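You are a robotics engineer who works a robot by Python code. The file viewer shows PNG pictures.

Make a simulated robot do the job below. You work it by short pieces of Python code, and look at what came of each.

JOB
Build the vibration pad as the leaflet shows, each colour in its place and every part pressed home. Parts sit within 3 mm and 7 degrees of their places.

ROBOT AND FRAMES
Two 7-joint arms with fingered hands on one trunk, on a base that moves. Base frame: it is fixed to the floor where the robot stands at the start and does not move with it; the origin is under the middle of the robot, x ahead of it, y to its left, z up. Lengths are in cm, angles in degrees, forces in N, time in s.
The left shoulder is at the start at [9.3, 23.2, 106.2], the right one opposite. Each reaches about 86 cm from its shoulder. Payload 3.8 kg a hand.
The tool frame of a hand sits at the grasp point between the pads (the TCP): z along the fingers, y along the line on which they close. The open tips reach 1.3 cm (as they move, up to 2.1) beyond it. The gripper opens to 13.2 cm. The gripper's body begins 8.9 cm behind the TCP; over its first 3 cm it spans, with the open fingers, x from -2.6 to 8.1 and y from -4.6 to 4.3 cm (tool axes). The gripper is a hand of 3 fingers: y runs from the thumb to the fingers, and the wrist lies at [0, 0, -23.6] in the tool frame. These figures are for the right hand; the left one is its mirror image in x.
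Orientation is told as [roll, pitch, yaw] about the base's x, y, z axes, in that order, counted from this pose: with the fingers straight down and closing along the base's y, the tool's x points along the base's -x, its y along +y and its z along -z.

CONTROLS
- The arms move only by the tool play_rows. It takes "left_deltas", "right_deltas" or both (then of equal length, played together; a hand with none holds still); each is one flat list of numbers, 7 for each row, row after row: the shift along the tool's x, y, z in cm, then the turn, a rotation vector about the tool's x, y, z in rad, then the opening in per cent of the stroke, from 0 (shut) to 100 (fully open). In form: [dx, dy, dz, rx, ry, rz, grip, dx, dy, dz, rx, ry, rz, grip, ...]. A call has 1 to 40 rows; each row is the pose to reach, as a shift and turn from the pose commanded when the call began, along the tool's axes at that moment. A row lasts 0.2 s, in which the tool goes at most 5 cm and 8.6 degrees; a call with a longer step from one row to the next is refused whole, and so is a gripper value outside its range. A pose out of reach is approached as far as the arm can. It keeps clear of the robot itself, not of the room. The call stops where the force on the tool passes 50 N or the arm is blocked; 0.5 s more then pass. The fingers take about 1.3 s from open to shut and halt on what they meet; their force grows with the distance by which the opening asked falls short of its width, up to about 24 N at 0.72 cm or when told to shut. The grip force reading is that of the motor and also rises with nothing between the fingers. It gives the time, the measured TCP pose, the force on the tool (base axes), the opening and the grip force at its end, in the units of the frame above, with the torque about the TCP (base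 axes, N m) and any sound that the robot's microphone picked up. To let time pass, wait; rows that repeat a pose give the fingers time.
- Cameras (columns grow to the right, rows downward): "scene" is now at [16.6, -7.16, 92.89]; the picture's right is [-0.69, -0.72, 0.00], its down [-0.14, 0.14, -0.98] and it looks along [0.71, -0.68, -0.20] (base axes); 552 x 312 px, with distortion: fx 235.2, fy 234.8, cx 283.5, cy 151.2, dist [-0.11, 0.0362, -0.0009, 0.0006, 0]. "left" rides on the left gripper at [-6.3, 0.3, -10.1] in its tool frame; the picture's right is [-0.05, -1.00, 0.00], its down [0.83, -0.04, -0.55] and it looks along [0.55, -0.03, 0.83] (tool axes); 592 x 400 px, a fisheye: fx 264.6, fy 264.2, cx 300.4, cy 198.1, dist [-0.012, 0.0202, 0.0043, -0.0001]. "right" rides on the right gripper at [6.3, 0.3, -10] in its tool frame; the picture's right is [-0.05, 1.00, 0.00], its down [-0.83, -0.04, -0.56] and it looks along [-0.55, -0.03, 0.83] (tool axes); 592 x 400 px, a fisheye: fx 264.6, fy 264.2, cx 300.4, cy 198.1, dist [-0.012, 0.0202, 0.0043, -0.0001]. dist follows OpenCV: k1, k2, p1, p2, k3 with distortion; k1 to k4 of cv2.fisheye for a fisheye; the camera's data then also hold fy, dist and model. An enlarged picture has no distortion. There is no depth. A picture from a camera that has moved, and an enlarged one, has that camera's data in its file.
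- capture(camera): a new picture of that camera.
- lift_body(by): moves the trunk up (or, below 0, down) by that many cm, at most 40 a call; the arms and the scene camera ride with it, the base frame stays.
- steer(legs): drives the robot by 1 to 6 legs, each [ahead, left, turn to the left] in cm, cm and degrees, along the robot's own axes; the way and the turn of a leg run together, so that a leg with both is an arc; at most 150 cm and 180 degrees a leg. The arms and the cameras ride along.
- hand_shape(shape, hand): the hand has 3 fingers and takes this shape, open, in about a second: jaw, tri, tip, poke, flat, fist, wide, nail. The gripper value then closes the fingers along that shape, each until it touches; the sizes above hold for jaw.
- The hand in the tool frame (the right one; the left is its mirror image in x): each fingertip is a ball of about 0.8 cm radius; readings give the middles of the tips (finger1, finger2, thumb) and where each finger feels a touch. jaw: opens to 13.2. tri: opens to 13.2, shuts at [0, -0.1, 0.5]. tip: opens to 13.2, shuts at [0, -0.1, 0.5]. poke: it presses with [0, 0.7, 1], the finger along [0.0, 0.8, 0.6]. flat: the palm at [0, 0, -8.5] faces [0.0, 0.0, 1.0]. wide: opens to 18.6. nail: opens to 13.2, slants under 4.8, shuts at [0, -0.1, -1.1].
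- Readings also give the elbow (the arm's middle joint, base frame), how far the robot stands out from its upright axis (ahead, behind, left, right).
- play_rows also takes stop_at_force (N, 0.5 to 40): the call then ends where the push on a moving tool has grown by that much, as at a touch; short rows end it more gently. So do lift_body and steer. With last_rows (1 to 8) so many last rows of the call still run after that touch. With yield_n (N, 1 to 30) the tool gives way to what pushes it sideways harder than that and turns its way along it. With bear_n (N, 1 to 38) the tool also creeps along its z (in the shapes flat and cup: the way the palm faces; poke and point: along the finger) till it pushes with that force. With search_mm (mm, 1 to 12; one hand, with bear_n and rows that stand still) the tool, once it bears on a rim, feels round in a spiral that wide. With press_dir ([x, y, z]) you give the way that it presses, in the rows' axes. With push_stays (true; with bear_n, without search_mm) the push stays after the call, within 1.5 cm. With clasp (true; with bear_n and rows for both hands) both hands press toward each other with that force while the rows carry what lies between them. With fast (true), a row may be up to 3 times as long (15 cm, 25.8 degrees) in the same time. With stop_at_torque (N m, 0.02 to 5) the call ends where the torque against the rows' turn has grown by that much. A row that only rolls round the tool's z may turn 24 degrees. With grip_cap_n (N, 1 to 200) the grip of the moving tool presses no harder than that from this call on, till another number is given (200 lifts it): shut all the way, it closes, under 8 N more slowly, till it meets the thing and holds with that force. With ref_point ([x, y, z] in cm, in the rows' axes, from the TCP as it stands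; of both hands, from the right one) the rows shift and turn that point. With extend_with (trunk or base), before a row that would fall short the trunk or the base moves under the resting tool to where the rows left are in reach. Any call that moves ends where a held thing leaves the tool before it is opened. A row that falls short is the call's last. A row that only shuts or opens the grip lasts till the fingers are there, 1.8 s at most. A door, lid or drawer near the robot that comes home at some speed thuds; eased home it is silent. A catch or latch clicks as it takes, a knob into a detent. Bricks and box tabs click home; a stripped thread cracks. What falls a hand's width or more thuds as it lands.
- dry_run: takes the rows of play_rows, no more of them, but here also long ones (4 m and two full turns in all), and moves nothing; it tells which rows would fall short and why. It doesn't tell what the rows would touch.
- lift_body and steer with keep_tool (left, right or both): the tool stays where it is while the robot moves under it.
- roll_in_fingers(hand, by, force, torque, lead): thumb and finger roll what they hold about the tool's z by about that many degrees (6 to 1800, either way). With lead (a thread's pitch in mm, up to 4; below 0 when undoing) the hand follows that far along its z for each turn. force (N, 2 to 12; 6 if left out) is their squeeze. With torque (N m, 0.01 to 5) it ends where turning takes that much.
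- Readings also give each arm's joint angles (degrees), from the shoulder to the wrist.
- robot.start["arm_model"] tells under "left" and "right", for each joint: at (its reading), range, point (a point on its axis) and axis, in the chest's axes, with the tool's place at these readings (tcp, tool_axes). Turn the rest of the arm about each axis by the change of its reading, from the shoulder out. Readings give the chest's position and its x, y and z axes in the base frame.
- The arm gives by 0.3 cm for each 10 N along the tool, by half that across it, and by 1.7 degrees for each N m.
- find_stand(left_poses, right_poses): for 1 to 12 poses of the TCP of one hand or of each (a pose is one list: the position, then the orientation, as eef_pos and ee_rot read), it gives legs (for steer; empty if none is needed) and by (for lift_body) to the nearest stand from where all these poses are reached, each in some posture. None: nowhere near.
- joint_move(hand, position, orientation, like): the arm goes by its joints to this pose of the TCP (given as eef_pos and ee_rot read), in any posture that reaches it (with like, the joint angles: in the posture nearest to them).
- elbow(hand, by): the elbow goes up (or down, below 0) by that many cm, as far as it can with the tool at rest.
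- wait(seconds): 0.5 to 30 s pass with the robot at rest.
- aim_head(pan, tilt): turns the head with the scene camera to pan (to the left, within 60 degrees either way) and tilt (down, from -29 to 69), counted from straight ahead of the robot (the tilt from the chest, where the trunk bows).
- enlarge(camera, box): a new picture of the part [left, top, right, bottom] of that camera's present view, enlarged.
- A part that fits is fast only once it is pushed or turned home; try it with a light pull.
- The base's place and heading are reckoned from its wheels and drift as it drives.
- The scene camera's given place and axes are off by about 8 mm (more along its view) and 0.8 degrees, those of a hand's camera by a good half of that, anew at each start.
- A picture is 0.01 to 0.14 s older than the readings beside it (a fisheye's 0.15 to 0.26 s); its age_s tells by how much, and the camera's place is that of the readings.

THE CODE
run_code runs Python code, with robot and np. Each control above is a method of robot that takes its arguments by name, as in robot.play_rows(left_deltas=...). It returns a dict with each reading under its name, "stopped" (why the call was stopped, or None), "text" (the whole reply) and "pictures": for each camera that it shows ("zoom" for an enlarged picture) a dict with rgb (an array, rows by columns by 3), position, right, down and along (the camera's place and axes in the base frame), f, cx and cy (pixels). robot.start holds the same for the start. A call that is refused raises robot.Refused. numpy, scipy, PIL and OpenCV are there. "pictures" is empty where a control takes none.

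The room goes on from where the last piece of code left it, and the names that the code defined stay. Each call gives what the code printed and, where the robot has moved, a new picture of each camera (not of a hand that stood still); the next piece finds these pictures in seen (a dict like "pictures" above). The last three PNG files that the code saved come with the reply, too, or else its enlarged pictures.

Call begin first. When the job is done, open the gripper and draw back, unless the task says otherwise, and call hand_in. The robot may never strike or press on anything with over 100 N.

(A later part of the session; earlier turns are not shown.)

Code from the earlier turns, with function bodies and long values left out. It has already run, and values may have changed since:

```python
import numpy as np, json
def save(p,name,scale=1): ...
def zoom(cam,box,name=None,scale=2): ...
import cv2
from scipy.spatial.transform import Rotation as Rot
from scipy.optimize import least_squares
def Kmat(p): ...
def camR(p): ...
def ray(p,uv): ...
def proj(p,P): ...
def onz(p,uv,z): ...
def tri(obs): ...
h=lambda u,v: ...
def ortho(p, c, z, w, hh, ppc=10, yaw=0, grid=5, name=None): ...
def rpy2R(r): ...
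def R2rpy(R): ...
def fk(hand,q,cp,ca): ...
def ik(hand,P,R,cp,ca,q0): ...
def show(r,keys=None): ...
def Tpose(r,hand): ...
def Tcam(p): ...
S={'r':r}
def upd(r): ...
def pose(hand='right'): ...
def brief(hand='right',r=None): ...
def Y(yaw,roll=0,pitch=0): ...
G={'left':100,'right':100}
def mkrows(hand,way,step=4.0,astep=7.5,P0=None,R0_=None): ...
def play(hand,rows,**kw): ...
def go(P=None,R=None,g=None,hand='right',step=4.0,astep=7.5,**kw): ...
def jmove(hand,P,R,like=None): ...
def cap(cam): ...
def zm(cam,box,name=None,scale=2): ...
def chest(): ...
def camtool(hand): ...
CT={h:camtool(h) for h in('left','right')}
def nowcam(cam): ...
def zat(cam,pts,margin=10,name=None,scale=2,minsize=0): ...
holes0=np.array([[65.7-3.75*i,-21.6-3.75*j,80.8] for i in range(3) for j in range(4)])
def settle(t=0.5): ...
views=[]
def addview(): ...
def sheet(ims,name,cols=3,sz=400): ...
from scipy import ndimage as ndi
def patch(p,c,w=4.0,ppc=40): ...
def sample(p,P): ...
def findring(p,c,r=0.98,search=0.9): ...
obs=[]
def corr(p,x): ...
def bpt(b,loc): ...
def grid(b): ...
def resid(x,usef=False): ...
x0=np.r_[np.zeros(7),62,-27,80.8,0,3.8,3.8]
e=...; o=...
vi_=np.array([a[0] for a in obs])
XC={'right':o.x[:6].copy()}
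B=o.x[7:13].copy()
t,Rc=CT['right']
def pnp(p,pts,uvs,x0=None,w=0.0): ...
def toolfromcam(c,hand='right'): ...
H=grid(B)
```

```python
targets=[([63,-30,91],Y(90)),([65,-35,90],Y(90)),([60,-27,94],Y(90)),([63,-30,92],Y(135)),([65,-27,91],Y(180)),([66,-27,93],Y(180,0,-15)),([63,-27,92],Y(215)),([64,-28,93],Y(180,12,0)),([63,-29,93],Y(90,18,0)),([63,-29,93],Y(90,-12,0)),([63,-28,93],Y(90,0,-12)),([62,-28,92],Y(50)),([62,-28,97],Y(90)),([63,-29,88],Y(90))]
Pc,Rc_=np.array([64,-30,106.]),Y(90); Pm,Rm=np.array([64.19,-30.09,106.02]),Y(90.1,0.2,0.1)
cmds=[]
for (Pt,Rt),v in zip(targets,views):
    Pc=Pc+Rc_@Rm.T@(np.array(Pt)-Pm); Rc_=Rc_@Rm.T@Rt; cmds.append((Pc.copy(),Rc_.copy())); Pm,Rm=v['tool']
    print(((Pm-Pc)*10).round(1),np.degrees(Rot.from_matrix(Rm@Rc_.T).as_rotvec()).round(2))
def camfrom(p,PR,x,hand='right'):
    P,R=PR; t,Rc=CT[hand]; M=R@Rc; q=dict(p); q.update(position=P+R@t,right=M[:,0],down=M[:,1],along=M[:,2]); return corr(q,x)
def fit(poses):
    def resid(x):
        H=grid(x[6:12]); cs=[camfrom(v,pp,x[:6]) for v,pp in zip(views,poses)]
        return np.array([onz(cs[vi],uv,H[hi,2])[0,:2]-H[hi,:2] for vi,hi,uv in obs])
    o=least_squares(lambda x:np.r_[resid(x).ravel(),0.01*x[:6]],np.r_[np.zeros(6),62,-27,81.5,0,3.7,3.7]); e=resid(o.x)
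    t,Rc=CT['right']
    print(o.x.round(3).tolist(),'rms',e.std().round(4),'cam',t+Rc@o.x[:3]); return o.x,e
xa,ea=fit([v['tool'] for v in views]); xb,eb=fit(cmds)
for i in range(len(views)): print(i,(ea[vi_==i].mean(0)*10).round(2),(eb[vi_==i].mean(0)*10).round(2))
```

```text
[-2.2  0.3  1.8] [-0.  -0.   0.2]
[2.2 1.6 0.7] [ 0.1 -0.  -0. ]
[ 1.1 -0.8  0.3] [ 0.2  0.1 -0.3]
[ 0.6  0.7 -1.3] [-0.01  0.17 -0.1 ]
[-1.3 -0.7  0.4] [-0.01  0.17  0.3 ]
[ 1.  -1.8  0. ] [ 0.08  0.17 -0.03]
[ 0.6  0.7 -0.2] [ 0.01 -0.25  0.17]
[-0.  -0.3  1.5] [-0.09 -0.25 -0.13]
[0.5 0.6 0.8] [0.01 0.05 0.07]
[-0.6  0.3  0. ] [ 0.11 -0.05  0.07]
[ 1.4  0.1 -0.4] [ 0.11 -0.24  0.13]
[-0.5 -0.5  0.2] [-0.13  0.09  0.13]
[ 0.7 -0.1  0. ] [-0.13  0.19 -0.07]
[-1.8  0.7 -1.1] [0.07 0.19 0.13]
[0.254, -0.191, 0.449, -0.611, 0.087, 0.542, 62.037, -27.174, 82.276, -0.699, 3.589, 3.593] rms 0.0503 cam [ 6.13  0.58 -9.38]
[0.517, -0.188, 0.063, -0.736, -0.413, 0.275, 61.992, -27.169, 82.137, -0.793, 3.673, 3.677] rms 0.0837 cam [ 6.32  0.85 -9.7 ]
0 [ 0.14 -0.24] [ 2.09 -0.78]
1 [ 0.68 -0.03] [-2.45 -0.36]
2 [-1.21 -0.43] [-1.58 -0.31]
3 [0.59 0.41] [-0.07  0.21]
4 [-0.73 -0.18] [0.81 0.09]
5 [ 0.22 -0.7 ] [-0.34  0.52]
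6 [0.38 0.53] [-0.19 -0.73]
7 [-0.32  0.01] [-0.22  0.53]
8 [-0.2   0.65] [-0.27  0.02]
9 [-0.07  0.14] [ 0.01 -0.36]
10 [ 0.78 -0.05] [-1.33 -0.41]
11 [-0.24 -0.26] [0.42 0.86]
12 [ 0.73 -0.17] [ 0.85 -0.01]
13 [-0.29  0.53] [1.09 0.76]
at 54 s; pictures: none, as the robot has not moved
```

```python
def fit2(poses):
    def resid(x):
        H=grid(np.r_[x[6:10],3.6,3.6]); cs=[camfrom(v,pp,x[:6]) for v,pp in zip(views,poses)]
        return np.array([onz(cs[vi],uv,H[hi,2])[0,:2]-H[hi,:2] for vi,hi,uv in obs])
    o=least_squares(lambda x:np.r_[resid(x).ravel(),0.01*x[:6]],np.r_[np.zeros(6),62,-27,81.5,0]); print(o.x.round(3),resid(o.x).std()); return o.x
x=fit2([v['tool'] for v in views]); XC['right']=x[:6]; B=np.r_[x[6:10],3.6,3.6]; H=grid(B)
# refine with per-view PnP: mean offset between seen and read tool pose
dts=[];drs=[]
for i,v in enumerate(views):
    oo=[a for a in obs if a[0]==i]
    c,s_,_=pnp(camfrom(v,v['tool'],XC['right']),[H[a[1]] for a in oo],[a[2] for a in oo])
    P,R=toolfromcam(c); Pm,Rm=v['tool']; dts.append((P-Pm)*10); drs.append(np.degrees(Rot.from_matrix(R@Rm.T).as_rotvec()))
print(np.mean(dts,0),np.std(dts,0),np.mean(drs,0),np.std(drs,0))
def hv(pts,hand='right',margin=15,name=None,minsize=0):
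    z=zat(hand,pts,margin,name,minsize=minsize); return camfrom(z,z['tool'],XC[hand],hand)
def locate(c,idx=range(12),w=0.15,search=0.45,verbose=False):
    pts=[];uvs=[]
    for i in idx:
        f=findring(c,H[i],r=0.975,search=search)
        if f is not None and abs(f[1]-0.97)<0.06: pts.append(H[i]); uvs.append(proj(c,f[0])[0])
    if len(pts)<2: print('locate: only',len(pts)); c=dict(c); c['n']=len(pts); return c
    c2,s_,x=pnp(c,pts,uvs,w=w); c2['n']=len(pts); c2['rms']=s_
    if verbose: print('n',len(pts),'rms px',round(s_,2),'x',x)
    return c2
def seen_tool():
    c=locate(hv(H,margin=22)); P,R=toolfromcam(c); return P,R,c
P0,R0s,c=seen_tool(); print(P0,pose()[0],c['n'])
for d in ([0.1,0,0],[0.1,0,0],[-0.1,0,0],[-0.05,0,0],[0,0.1,0],[0,-0.1,0],[0,0.05,0],[0,0,1],[0,0,-1]):
    P,R=pose(); go(P+d); settle(); P1,R1,c=seen_tool(); print(d,((P1-P0)*10).round(2),((pose()[0]-P)*10).round(1),((pose()[0]-P1)*10).round(1),c['n']); P0=P1
go([66,-27,92],Y(180),step=3); settle()
c=locate(hv(np.r_[H,[[71,-18,82.2],[71,-36,82.2]]],margin=20),verbose=True); cB=c
ortho(c,[64,-27],B[2],26,20,ppc=45,grid=2,name='a.png');
```

```text
[  0.25  -0.21   0.42  -0.65   0.1    0.54  62.03 -27.17  82.26  -0.69] 0.05043297110709089
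[-0.4   0.56  0.61] [0.53 0.92 0.59] [-0.37 -0.22 -0.02] [0.4  0.18 0.06]
[ 62.79 -28.92  87.99] [ 62.77 -28.9   87.89] 12
[0.1, 0, 0] [ 1.84 -0.46  1.31] [ 3.  -2.1  2. ] [ 1.1 -1.5 -0.4] 12
[0.1, 0, 0] [ 1.67  0.11 -0.15] [ 0.9  1.2 -0.4] [ 0.3 -0.4 -0.6] 12
[-0.1, 0, 0] [-0.95  0.18 -0.01] [-0.4  0.6  0.6] [0.9 0.  0. ] 12
[-0.05, 0, 0] [-0.96  0.24  0.  ] [-0.4 -0.4 -0.9] [ 1.5 -0.6 -0.9] 12
[0, 0.1, 0] [0.26 1.01 0.02] [-1.   1.1  0.3] [ 0.2 -0.5 -0.6] 12
[0, -0.1, 0] [-0.02 -0.06 -0.02] [-0.1 -0.   0. ] [ 0.1 -0.5 -0.6] 12
[0, 0.05, 0] [ 0.01 -0.01  0.  ] [0. 0. 0.] [ 0.1 -0.5 -0.6] 12
[0, 0, 1] [-0.07 -0.75  9.16] [-0.3 -2.1  9.1] [-0.1 -1.8 -0.7] 12
[0, 0, -1] [  0.06   0.96 -10.07] [  1.8   0.7 -10.7] [ 1.6 -2.  -1.3] 12
n 12 rms px 0.09 x [ 0.14  0.2   0.03  0.29 -0.12 -0.15]
at 66 s; pictures: scene, right, a.png
```

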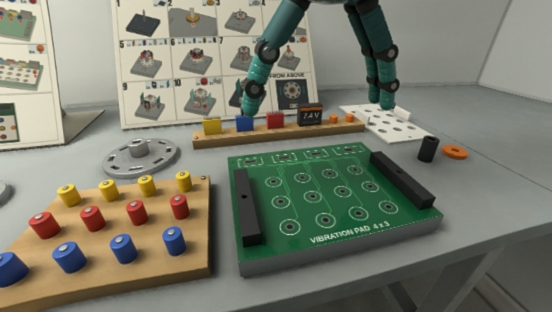

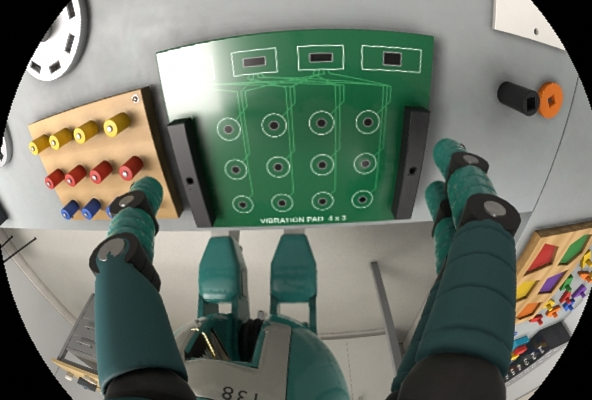

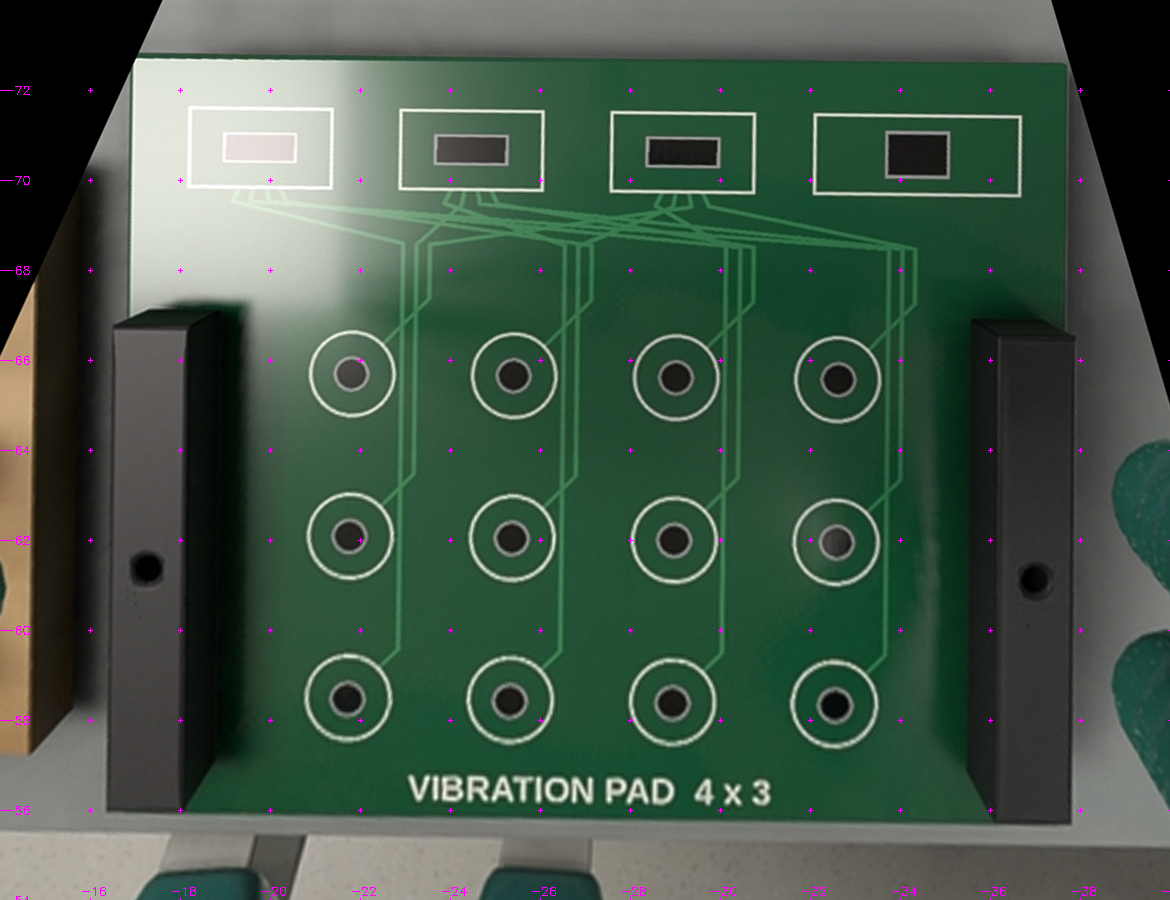

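```python
slots=bpt(B,[[8.6,7.5,0],[8.6,2.8,0],[8.6,-1.9,0],[8.6,-7.1,0]]); print(slots)
go([64,-27,92],Y(135)); upd(robot.aim_head(pan=-15,tilt=20))
ims=[]
for sh in ('jaw','tri','tip'):
    r=upd(robot.hand_shape(shape=sh,hand='right'))
    for g in (25,13):
        r=go(g=g); r=settle(); print(sh,g,r['right_opening'],r['right_fingertips'],r['right_finger_force'])
    ims.append(zat('scene',[[64,-27,90],[64,-27,102]],margin=20,minsize=130)); ims.append(zm('right',[190,90,410,310]))
sheet(ims[0::2]+ims[1::2],'a.png',3,400)
```

```text
[[ 70.73 -19.78  82.26]
 [ 70.67 -24.48  82.26]
 [ 70.61 -29.18  82.26]
 [ 70.55 -34.38  82.26]]
jaw 25 3.29 [[1.1, 2.42, 0.44], [-1.22, 2.37, 0.47], [0.02, -2.66, 0.39]] 0.0
jaw 13 1.68 [[1.21, 1.6, 0.5], [-1.25, 1.64, 0.51], [-0.1, -1.78, 0.46]] 0.0
tri 25 3.28 [[1.2, 2.44, 0.52], [-1.2, 2.44, 0.53], [0.03, -2.64, 0.38]] 0.1
tri 13 1.59 [[1.17, 1.74, 0.56], [-1.17, 1.7, 0.56], [0.0, -1.67, 0.4]] 0.0
tip 25 3.27 [[1.11, 2.39, 0.49], [-1.23, 2.4, 0.47], [0.01, -2.45, 0.42]] 0.0
tip 13 1.59 [[1.21, 1.62, 0.52], [-1.2, 1.53, 0.59], [0.05, -1.87, 0.42]] 0.1
at 85 s; pictures: scene, right, a.png
```

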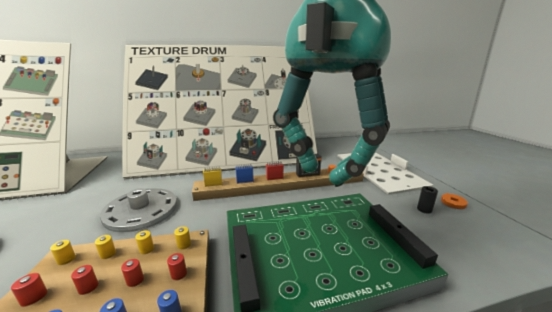

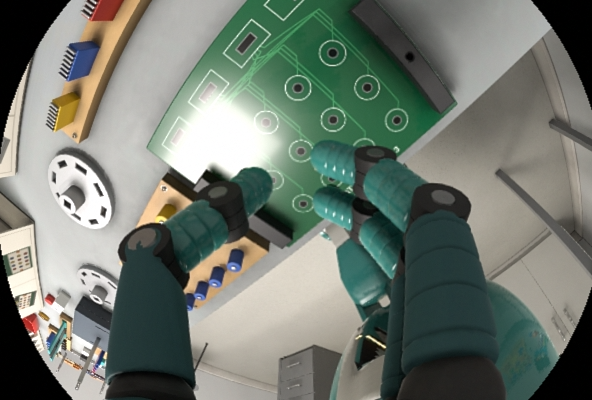

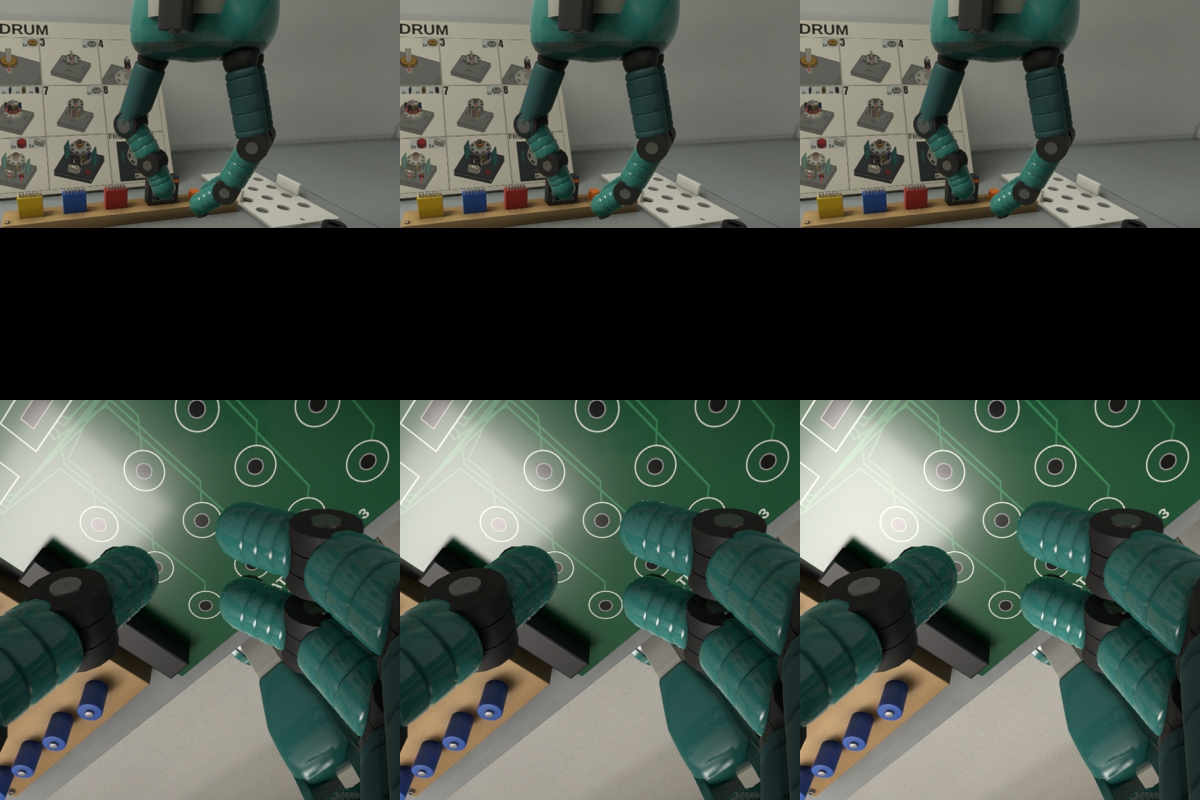

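```python
upd(robot.hand_shape(shape='jaw',hand='right')); G['right']=100
go([64,-27,94],Y(135),g=50)
go([76,-24,95],Y(90),g=50,step=3); settle(); brief()
sv=[]
c=hv([[82,-12,83],[82,-36,83],[86,-24,83],[78,-24,83]],margin=10,name='a.png'); sv.append(c)
ortho(c,[82,-26],84.5,36,10,ppc=32,grid=2,name='b.png');
```

```text
right P [ 75.75 -23.98  94.95] rpy [ 0.4  0.  90. ] F [0.3 0.1 0. ] Tq [ 0.   -0.03  0.01] open 6.51 gf 0.1 stopped None
at 89 s; pictures: scene, right, a.png, b.png
```

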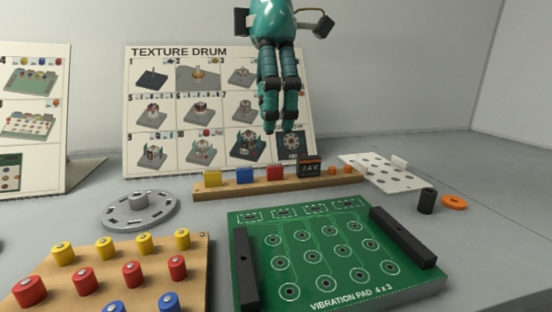

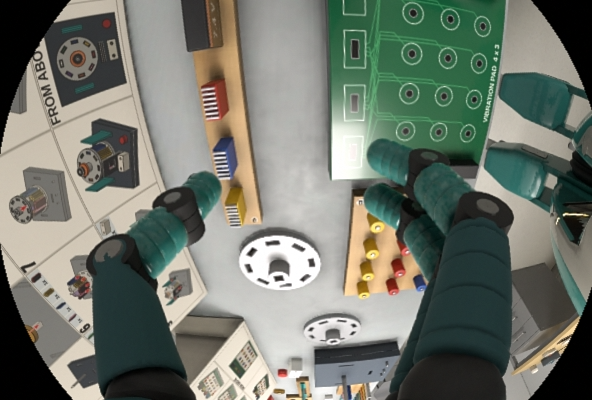

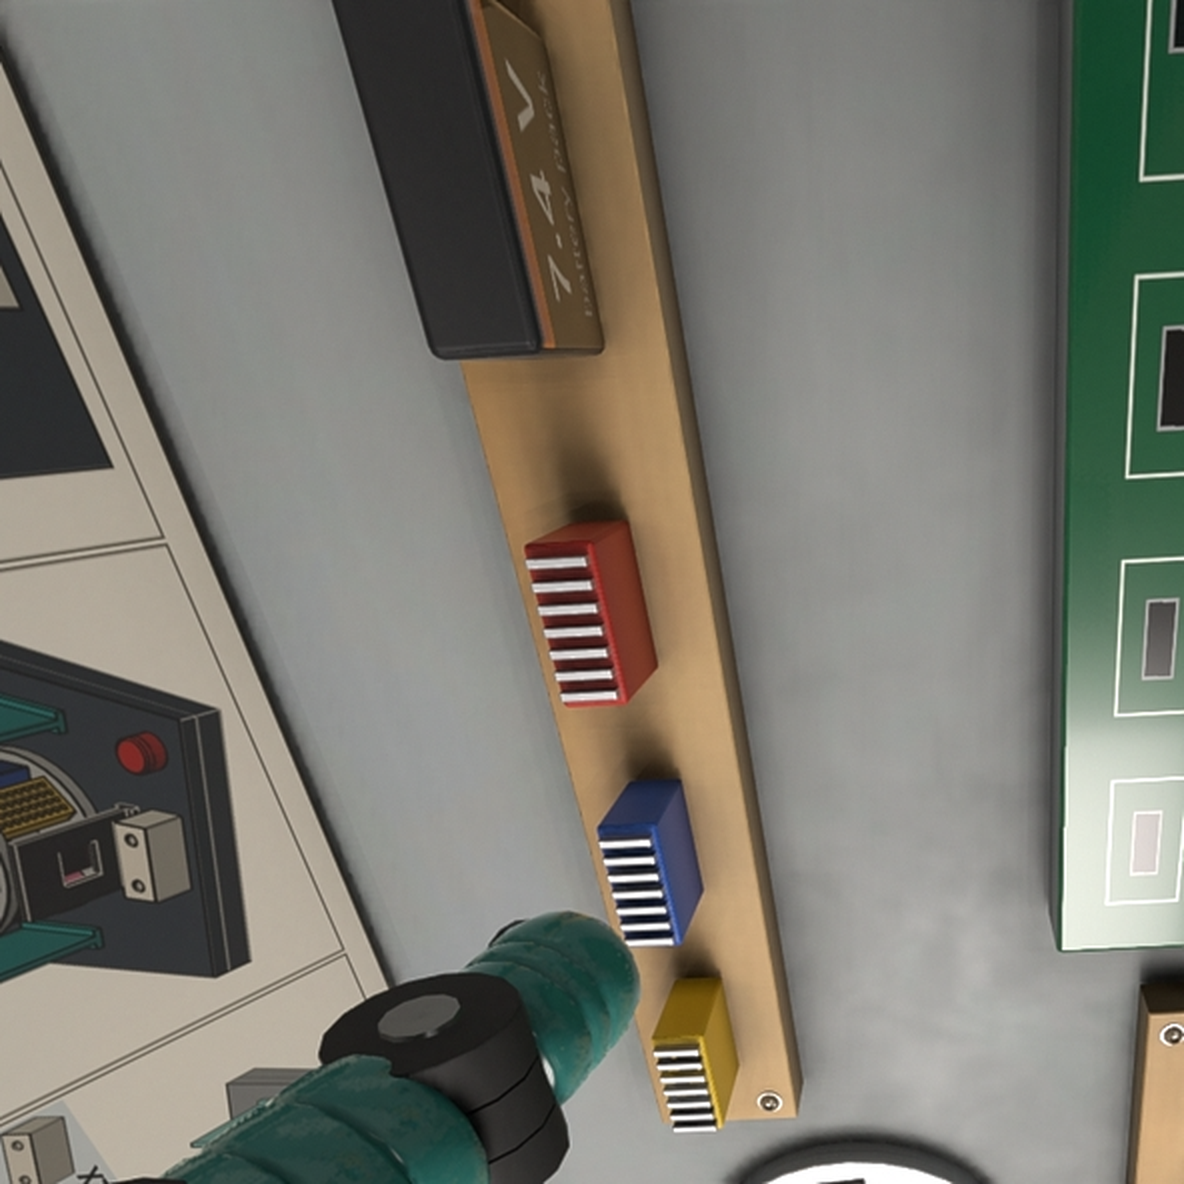

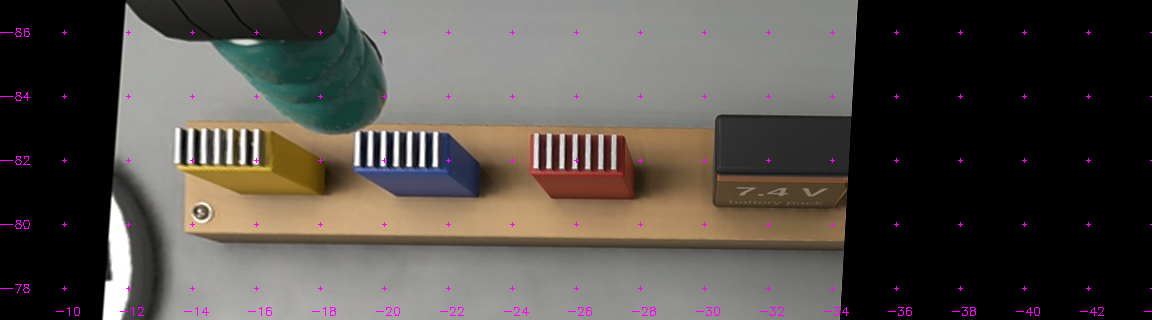

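```python
go([79,-39,95],Y(90),g=60,step=3); settle(); brief()
c=hv([[82,-12,83],[82,-43,83],[86,-34,83],[78,-34,83]],margin=10); sv.append(c)
go([77,-27,92],Y(0),g=100,step=3); settle(); brief(); print(S['r']['right_joint angles'])
c=hv([[82,-13,83],[82,-43,83],[86,-24,83],[64,-24,83]],margin=10); sv.append(c)
c1=hv([[82,-13,83],[82,-28,86]],margin=10,name='a.png');c2=hv([[82,-29,86],[82,-43,83]],margin=10,name='b.png')
save(sv[1],'c.png',2)
```

```text
right P [ 78.93 -39.01  95.  ] rpy [-0.   0.2 89.9] F [-0.  -0.2  0. ] Tq [0.01 0.03 0.  ] open 7.75 gf 0.1 stopped None
right P [ 77.06 -27.07  92.18] rpy [ 0.1 -0.2  0. ] F [-0.2 -0.3  0. ] Tq [-0.01 -0.01  0.  ] open 13.17 gf 0.0 stopped None
[116.7, 54.0, -96.5, 89.3, -74.2, 74.9, 146.3]
at 94 s; pictures: scene, right, a.png, b.png, c.png
```

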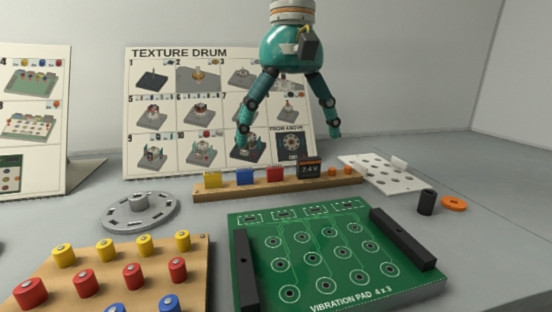

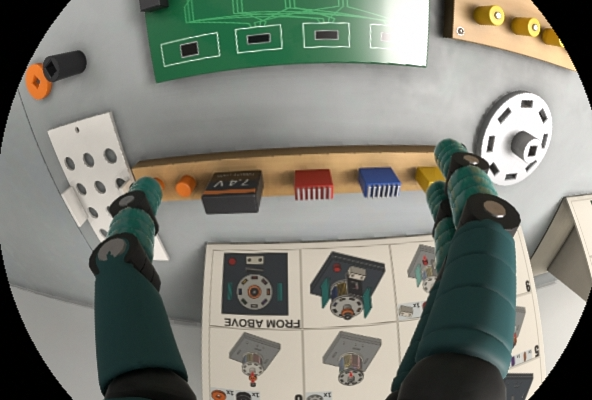

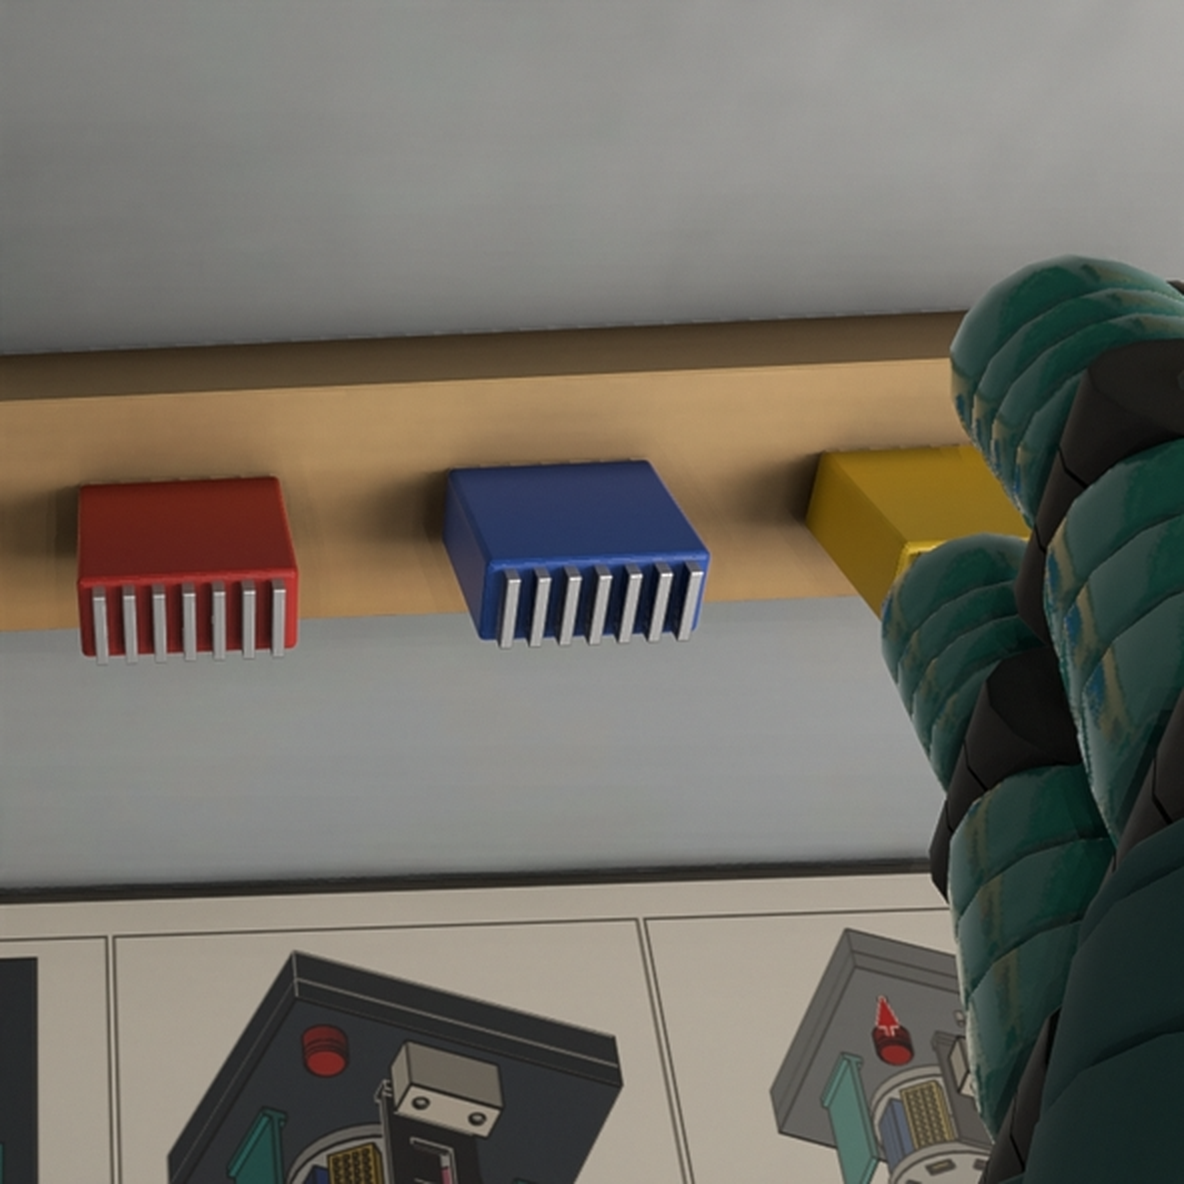

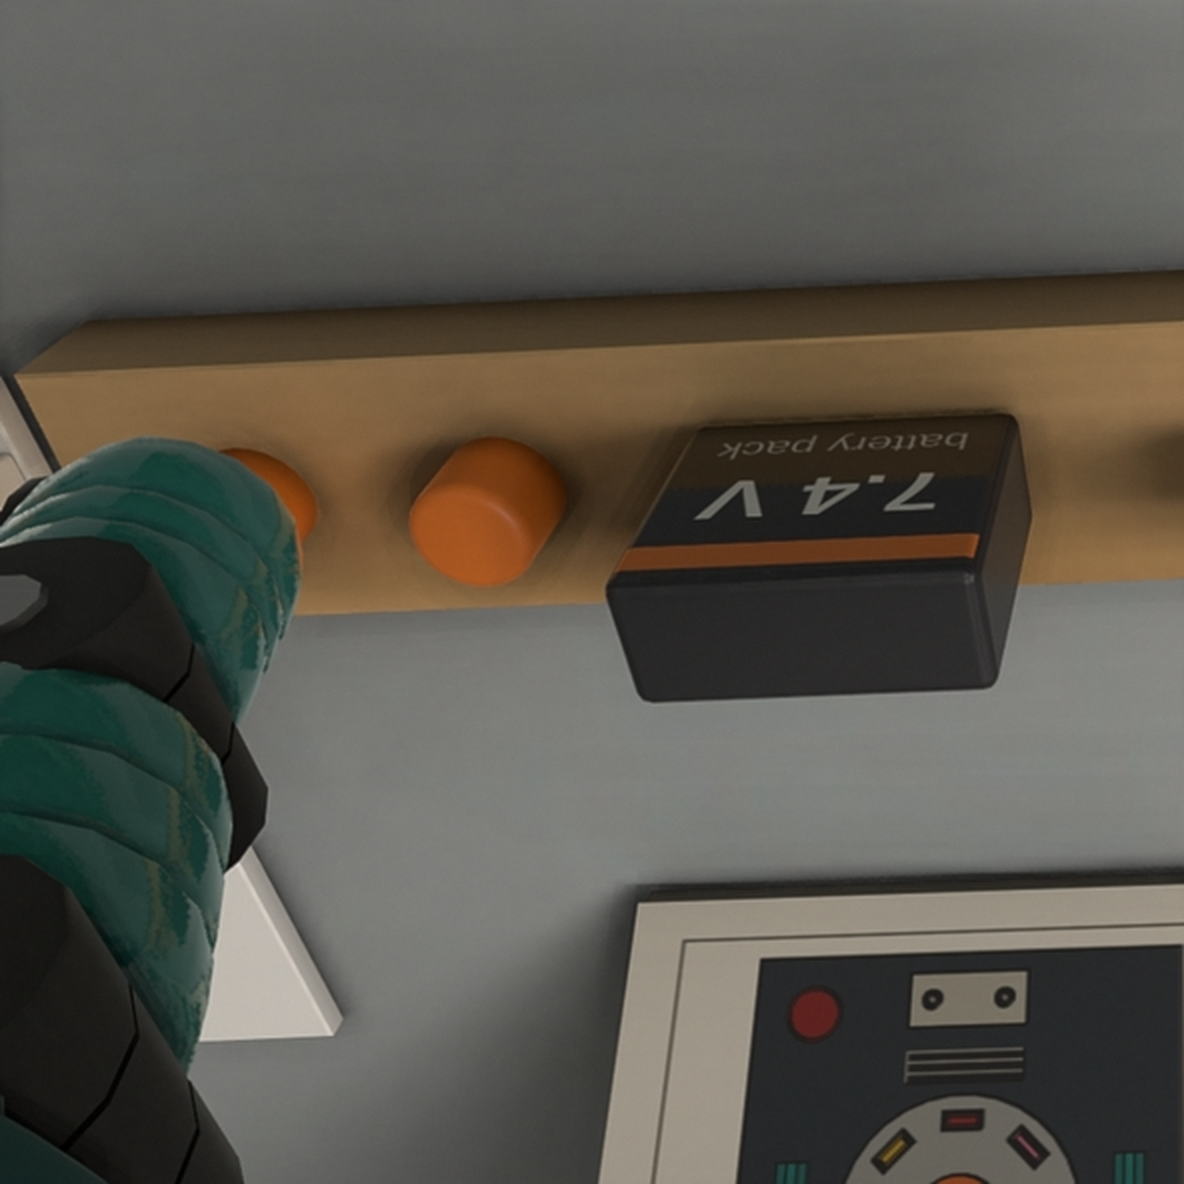

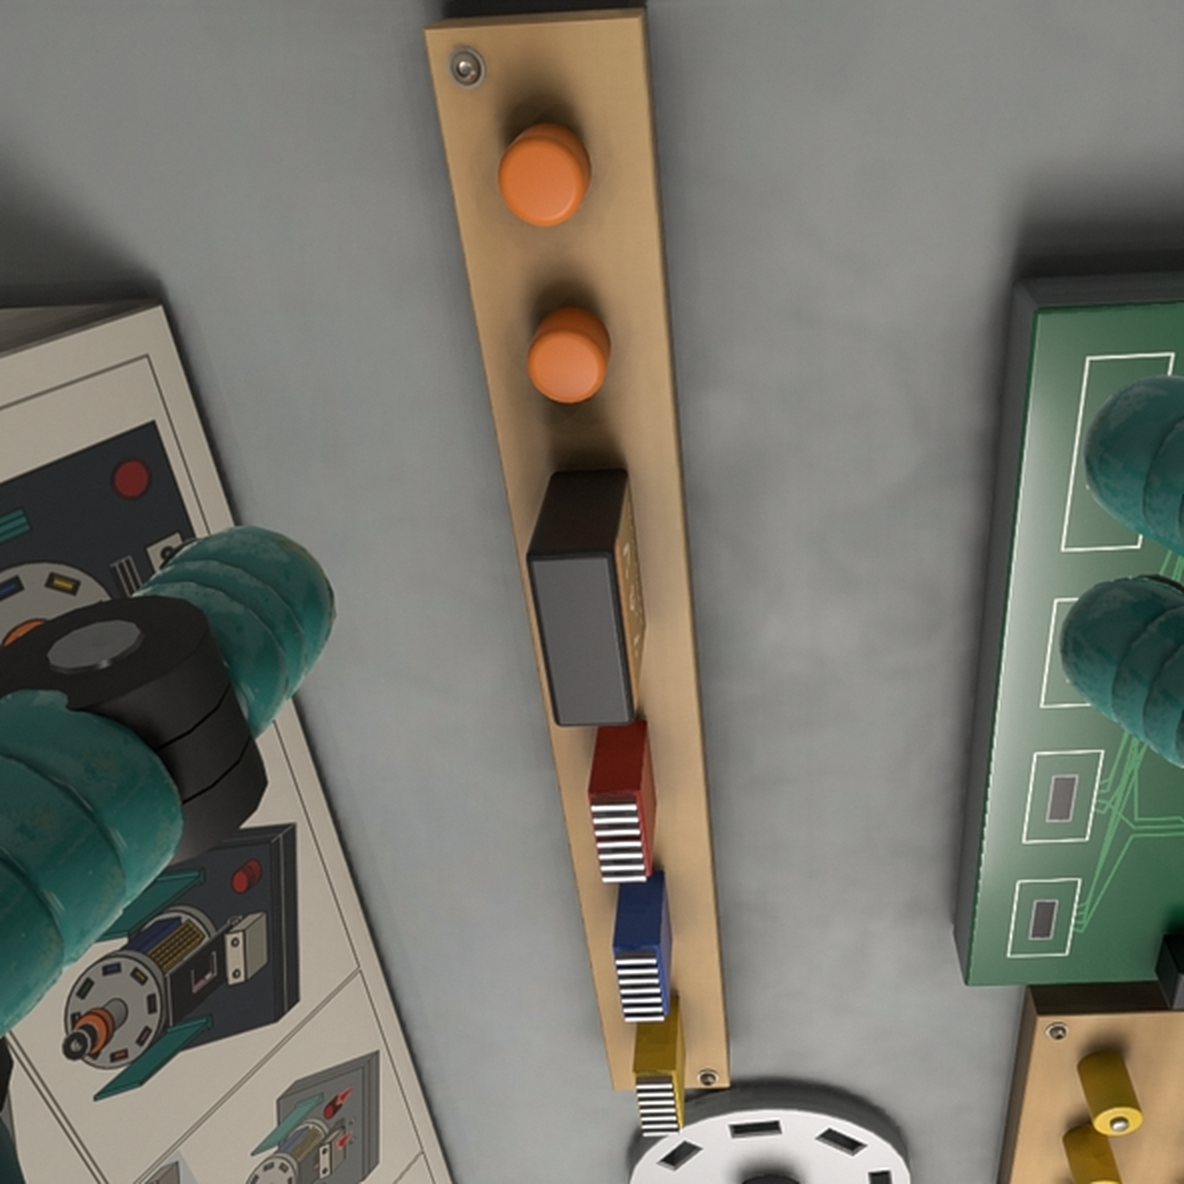

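```python
h=lambda u,v:(u/2-0.25,v/2-0.25)
def T3(name,*o):
    X,res=tri([(c,h(*uv)) for c,uv in o]); print(name,X,np.round(res,3)); return X
s0,s1=sv[0],sv[1]
red=T3('red fin',(s0,(573,633)),(c1,(190,626)),(s1,(619,843)))
blue=T3('blue fin',(s0,(637,895)),(c1,(598,609)),(s1,(640,990)))
yel=onz(s0,h(686,1090),red[2])[0]; print(yel,onz(s1,h(658,1107),red[2]))
T3('red RFB',(s0,(626,521)),(c1,(81,486)));T3('red LFB',(s0,(657,667)),(c1,(277,477)))
T3('red RFT',(s0,(593,543)),(c1,(79,580)));T3('red LFT',(s0,(622,703)),(c1,(296,570)))
T3('red RBT',(s0,(526,546)),(c1,(83,655)))
T3('bat FL',(s0,(538,352)),(c2,(974,573)),(s1,(632,722)));T3('bat BL',(s0,(434,356)),(c2,(994,686)),(s1,(557,723)))
T3('bat FR',(c2,(609,584)),(s1,(610,552)));T3('bat BR',(c2,(643,700)),(s1,(529,553)))
T3('bat FLB',(s0,(602,350)),(c2,(1014,416)))
pin1=T3('pin1',(c2,(470,532)),(s1,(567,366))); pin2=onz(s1,h(543,184),pin1[2])[0]; print(pin2)
T3('strip corner',(c2,(17,375)),(s1,(643,10)))
T3('leaflet corner',(c2,(638,903)),(s1,(162,307)))
T3('leaflet 2',(c2,(1027,971)),(s1,(182,560)))
```

```text
red fin [ 82.2  -25.97  84.73] [0.01 0.04 0.04]
blue fin [ 82.26 -20.49  84.79] [0.01 0.03 0.02]
[ 82.33 -15.01  84.73] [[ 82.29 -15.    84.73]]
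red RFB [ 81.6  -27.43  81.76] [0.02 0.02]
red LFB [ 81.61 -24.51  81.8 ] [0.03 0.03]
red RFT [ 81.5  -27.43  84.55] [0.03 0.03]
red LFT [ 81.79 -24.47  84.17] [0.01 0.01]
red RBT [ 82.71 -27.46  84.58] [0.03 0.03]
bat FL [ 81.33 -30.34  85.55] [0.01 0.05 0.04]
bat BL [ 82.98 -30.38  85.51] [0.01 0.07 0.06]
bat FR [ 81.28 -34.58  85.5 ] [0.02 0.02]
bat BR [ 82.9  -34.64  85.53] [0.07 0.07]
bat FLB [ 81.33 -30.31  81.87] [0.03 0.03]
pin1 [ 82.01 -37.45  82.93] [0.02 0.02]
[ 81.93 -40.91  82.93]
strip corner [ 79.99 -43.43  81.55] [0.09 0.09]
leaflet corner [ 91.   -38.43  80.59] [0.09 0.09]
leaflet 2 [ 92.98 -32.03  80.48] [0.3 0.3]
at 94 s; pictures: none, as the robot has not moved
```

```python
YB=-0.72
src={'yellow':np.array([82.29,-15.0]),'blue':np.array([82.23,-20.49]),'red':np.array([82.16,-25.97]),'batt':np.array([82.09,-32.48])}
def gop(P,R=None,g=None,hand='right',tol=0.15,n=2,**kw):
    r=go(P,R,g,hand,**kw)
    for i in range(n):
        Pm,Rm=pose(hand)
        if np.abs(Pm-P).max()<=tol and (R is None or np.degrees(Rot.from_matrix(Rm.T@R).magnitude())<0.5): break
        r=go(P,R,None,hand)
    return r
def overlay(c,segs,name,scale=2,pts=()):
    im=cv2.resize(np.asarray(c['rgb']).astype(np.uint8),None,fx=scale,fy=scale,interpolation=cv2.INTER_CUBIC)
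    for s_,col in segs:
        uv=(proj(c,s_)+0.5)*scale-0.5; cv2.polylines(im,[np.round(uv*16).astype(np.int32)],False,col,1,cv2.LINE_AA,4)
    for p_,col in pts:
        uv=(proj(c,p_)[0]+0.5)*scale-0.5; cv2.drawMarker(im,tuple(int(round(a)) for a in uv),col,cv2.MARKER_CROSS,12,1)
    if name: save(im,name)
    return im
def boxsegs(c0,du,dv,hh,yaw=YB,col=(255,0,255),Rm=None):
    Rm=Rot.from_euler('z',yaw,degrees=True).as_matrix() if Rm is None else Rm
    k=np.array([[1,1],[1,-1],[-1,-1],[-1,1],[1,1]])*[du/2,dv/2]
    lo=np.c_[k,np.zeros(5)]@Rm.T+c0; hi=np.c_[k,np.full(5,hh)]@Rm.T+c0
    return [(lo,col),(hi,col)]+[(np.array([lo[i],hi[i]]),col) for i in range(4)]
go([77,-24,93],Y(90+YB),g=24,step=3)
gop(np.r_[src['blue'],87.5],Y(90+YB),step=2); settle(); brief()
c=hv([np.r_[src['blue'],83],pose()[0]],margin=50)
overlay(c,boxsegs(np.r_[src['blue'],81.8],1.2,3.0,2.7),'a.png');
```

```text
right P [ 82.33 -20.47  87.56] rpy [-0.1  0.  89.3] F [-0.2  0.1 -0.4] Tq [ 0.02 -0.03  0.02] open 3.26 gf 0.1 stopped None
at 99 s; pictures: scene, right, a.png
```

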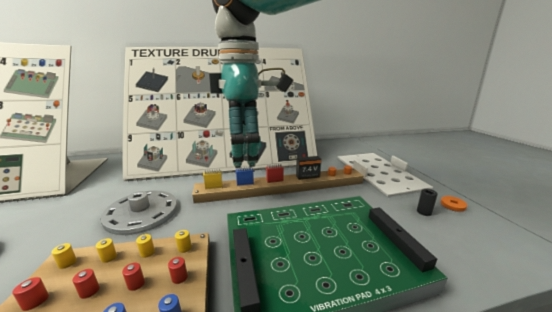

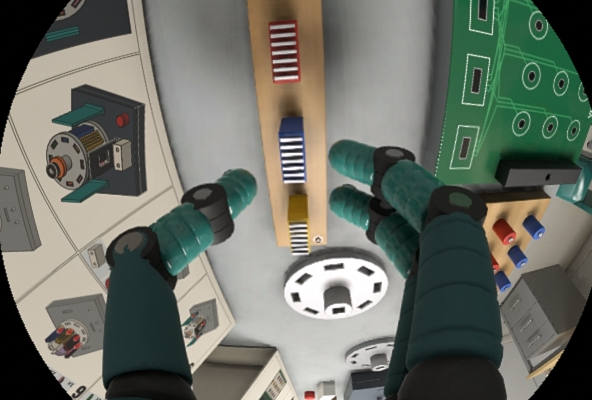

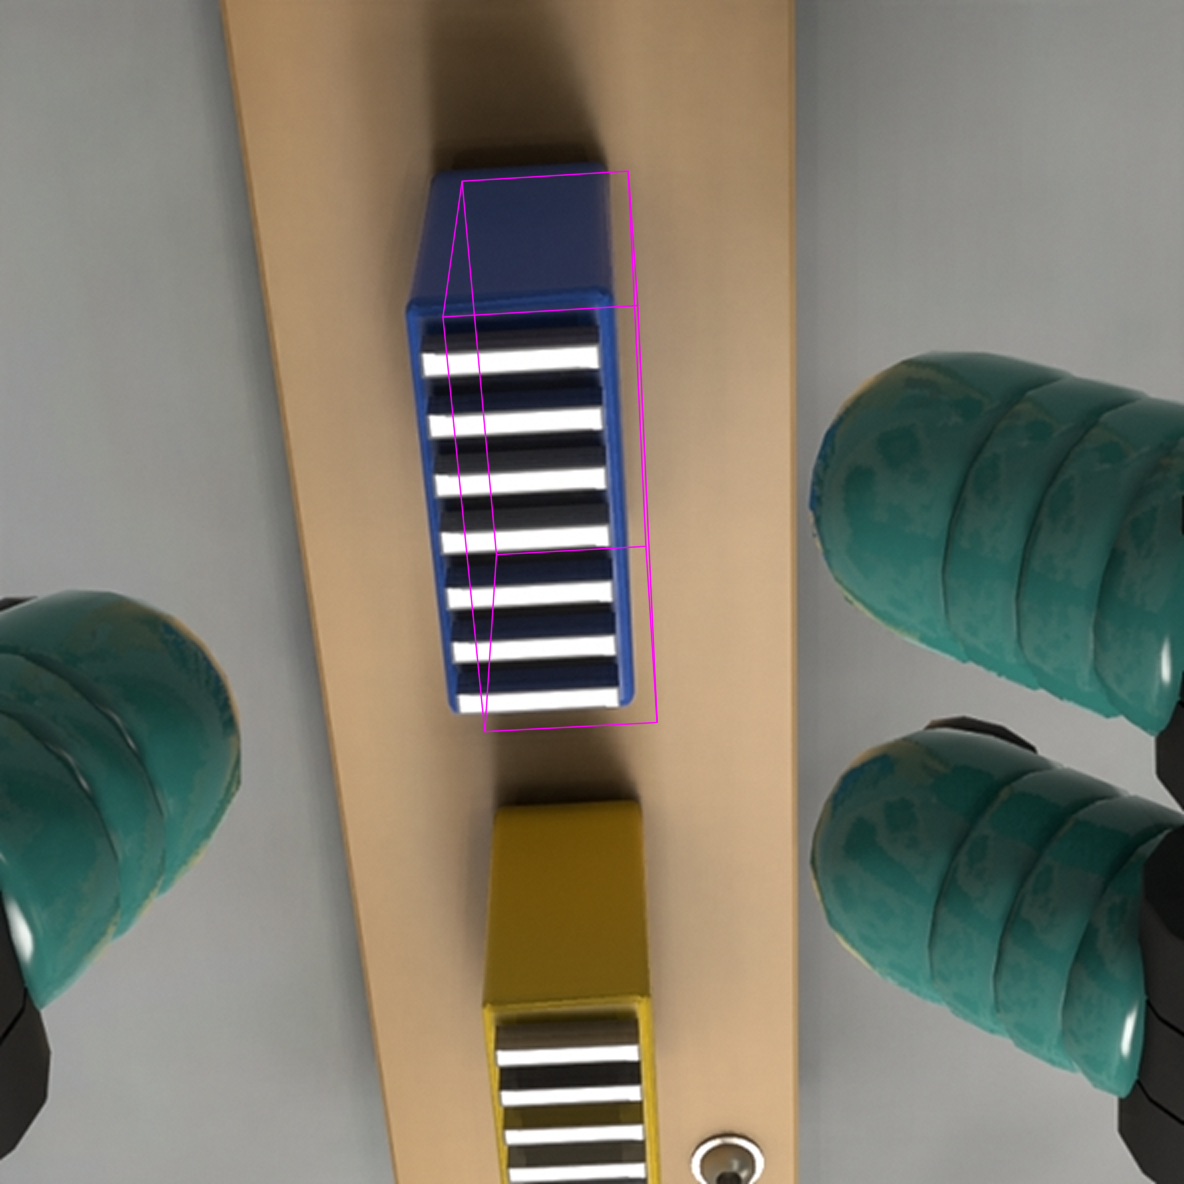

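```python
f=onz(c,h(526,541),84.76)[0]; print(f, f-pose()[0])
P,R=pose(); d=f-P
# closing line centre sits about -0.07 in tool y
go([P[0]+d[0]-0.07,P[1]+d[1],84.15],None,step=1,stop_at_force=6); settle(); brief()
c=hv([np.r_[src['blue'],83],pose()[0]],margin=50)
P,R=pose()
overlay(c,boxsegs(np.r_[P[:2],81.8],1.2,3.0,2.7),'a.png');
zs=zat('scene',[np.r_[src['blue'],84]],margin=30,name='b.png')
```

```text
[ 82.42 -20.56  84.76] [ 0.08 -0.1  -2.8 ]
right P [ 82.3  -20.59  84.11] rpy [-0.1  0.  89.3] F [ 0.4 -0.7  0.1] Tq [ 0.   -0.01  0.  ] open 3.26 gf 0.0 stopped None
at 101 s; pictures: scene, right, a.png, b.png
```

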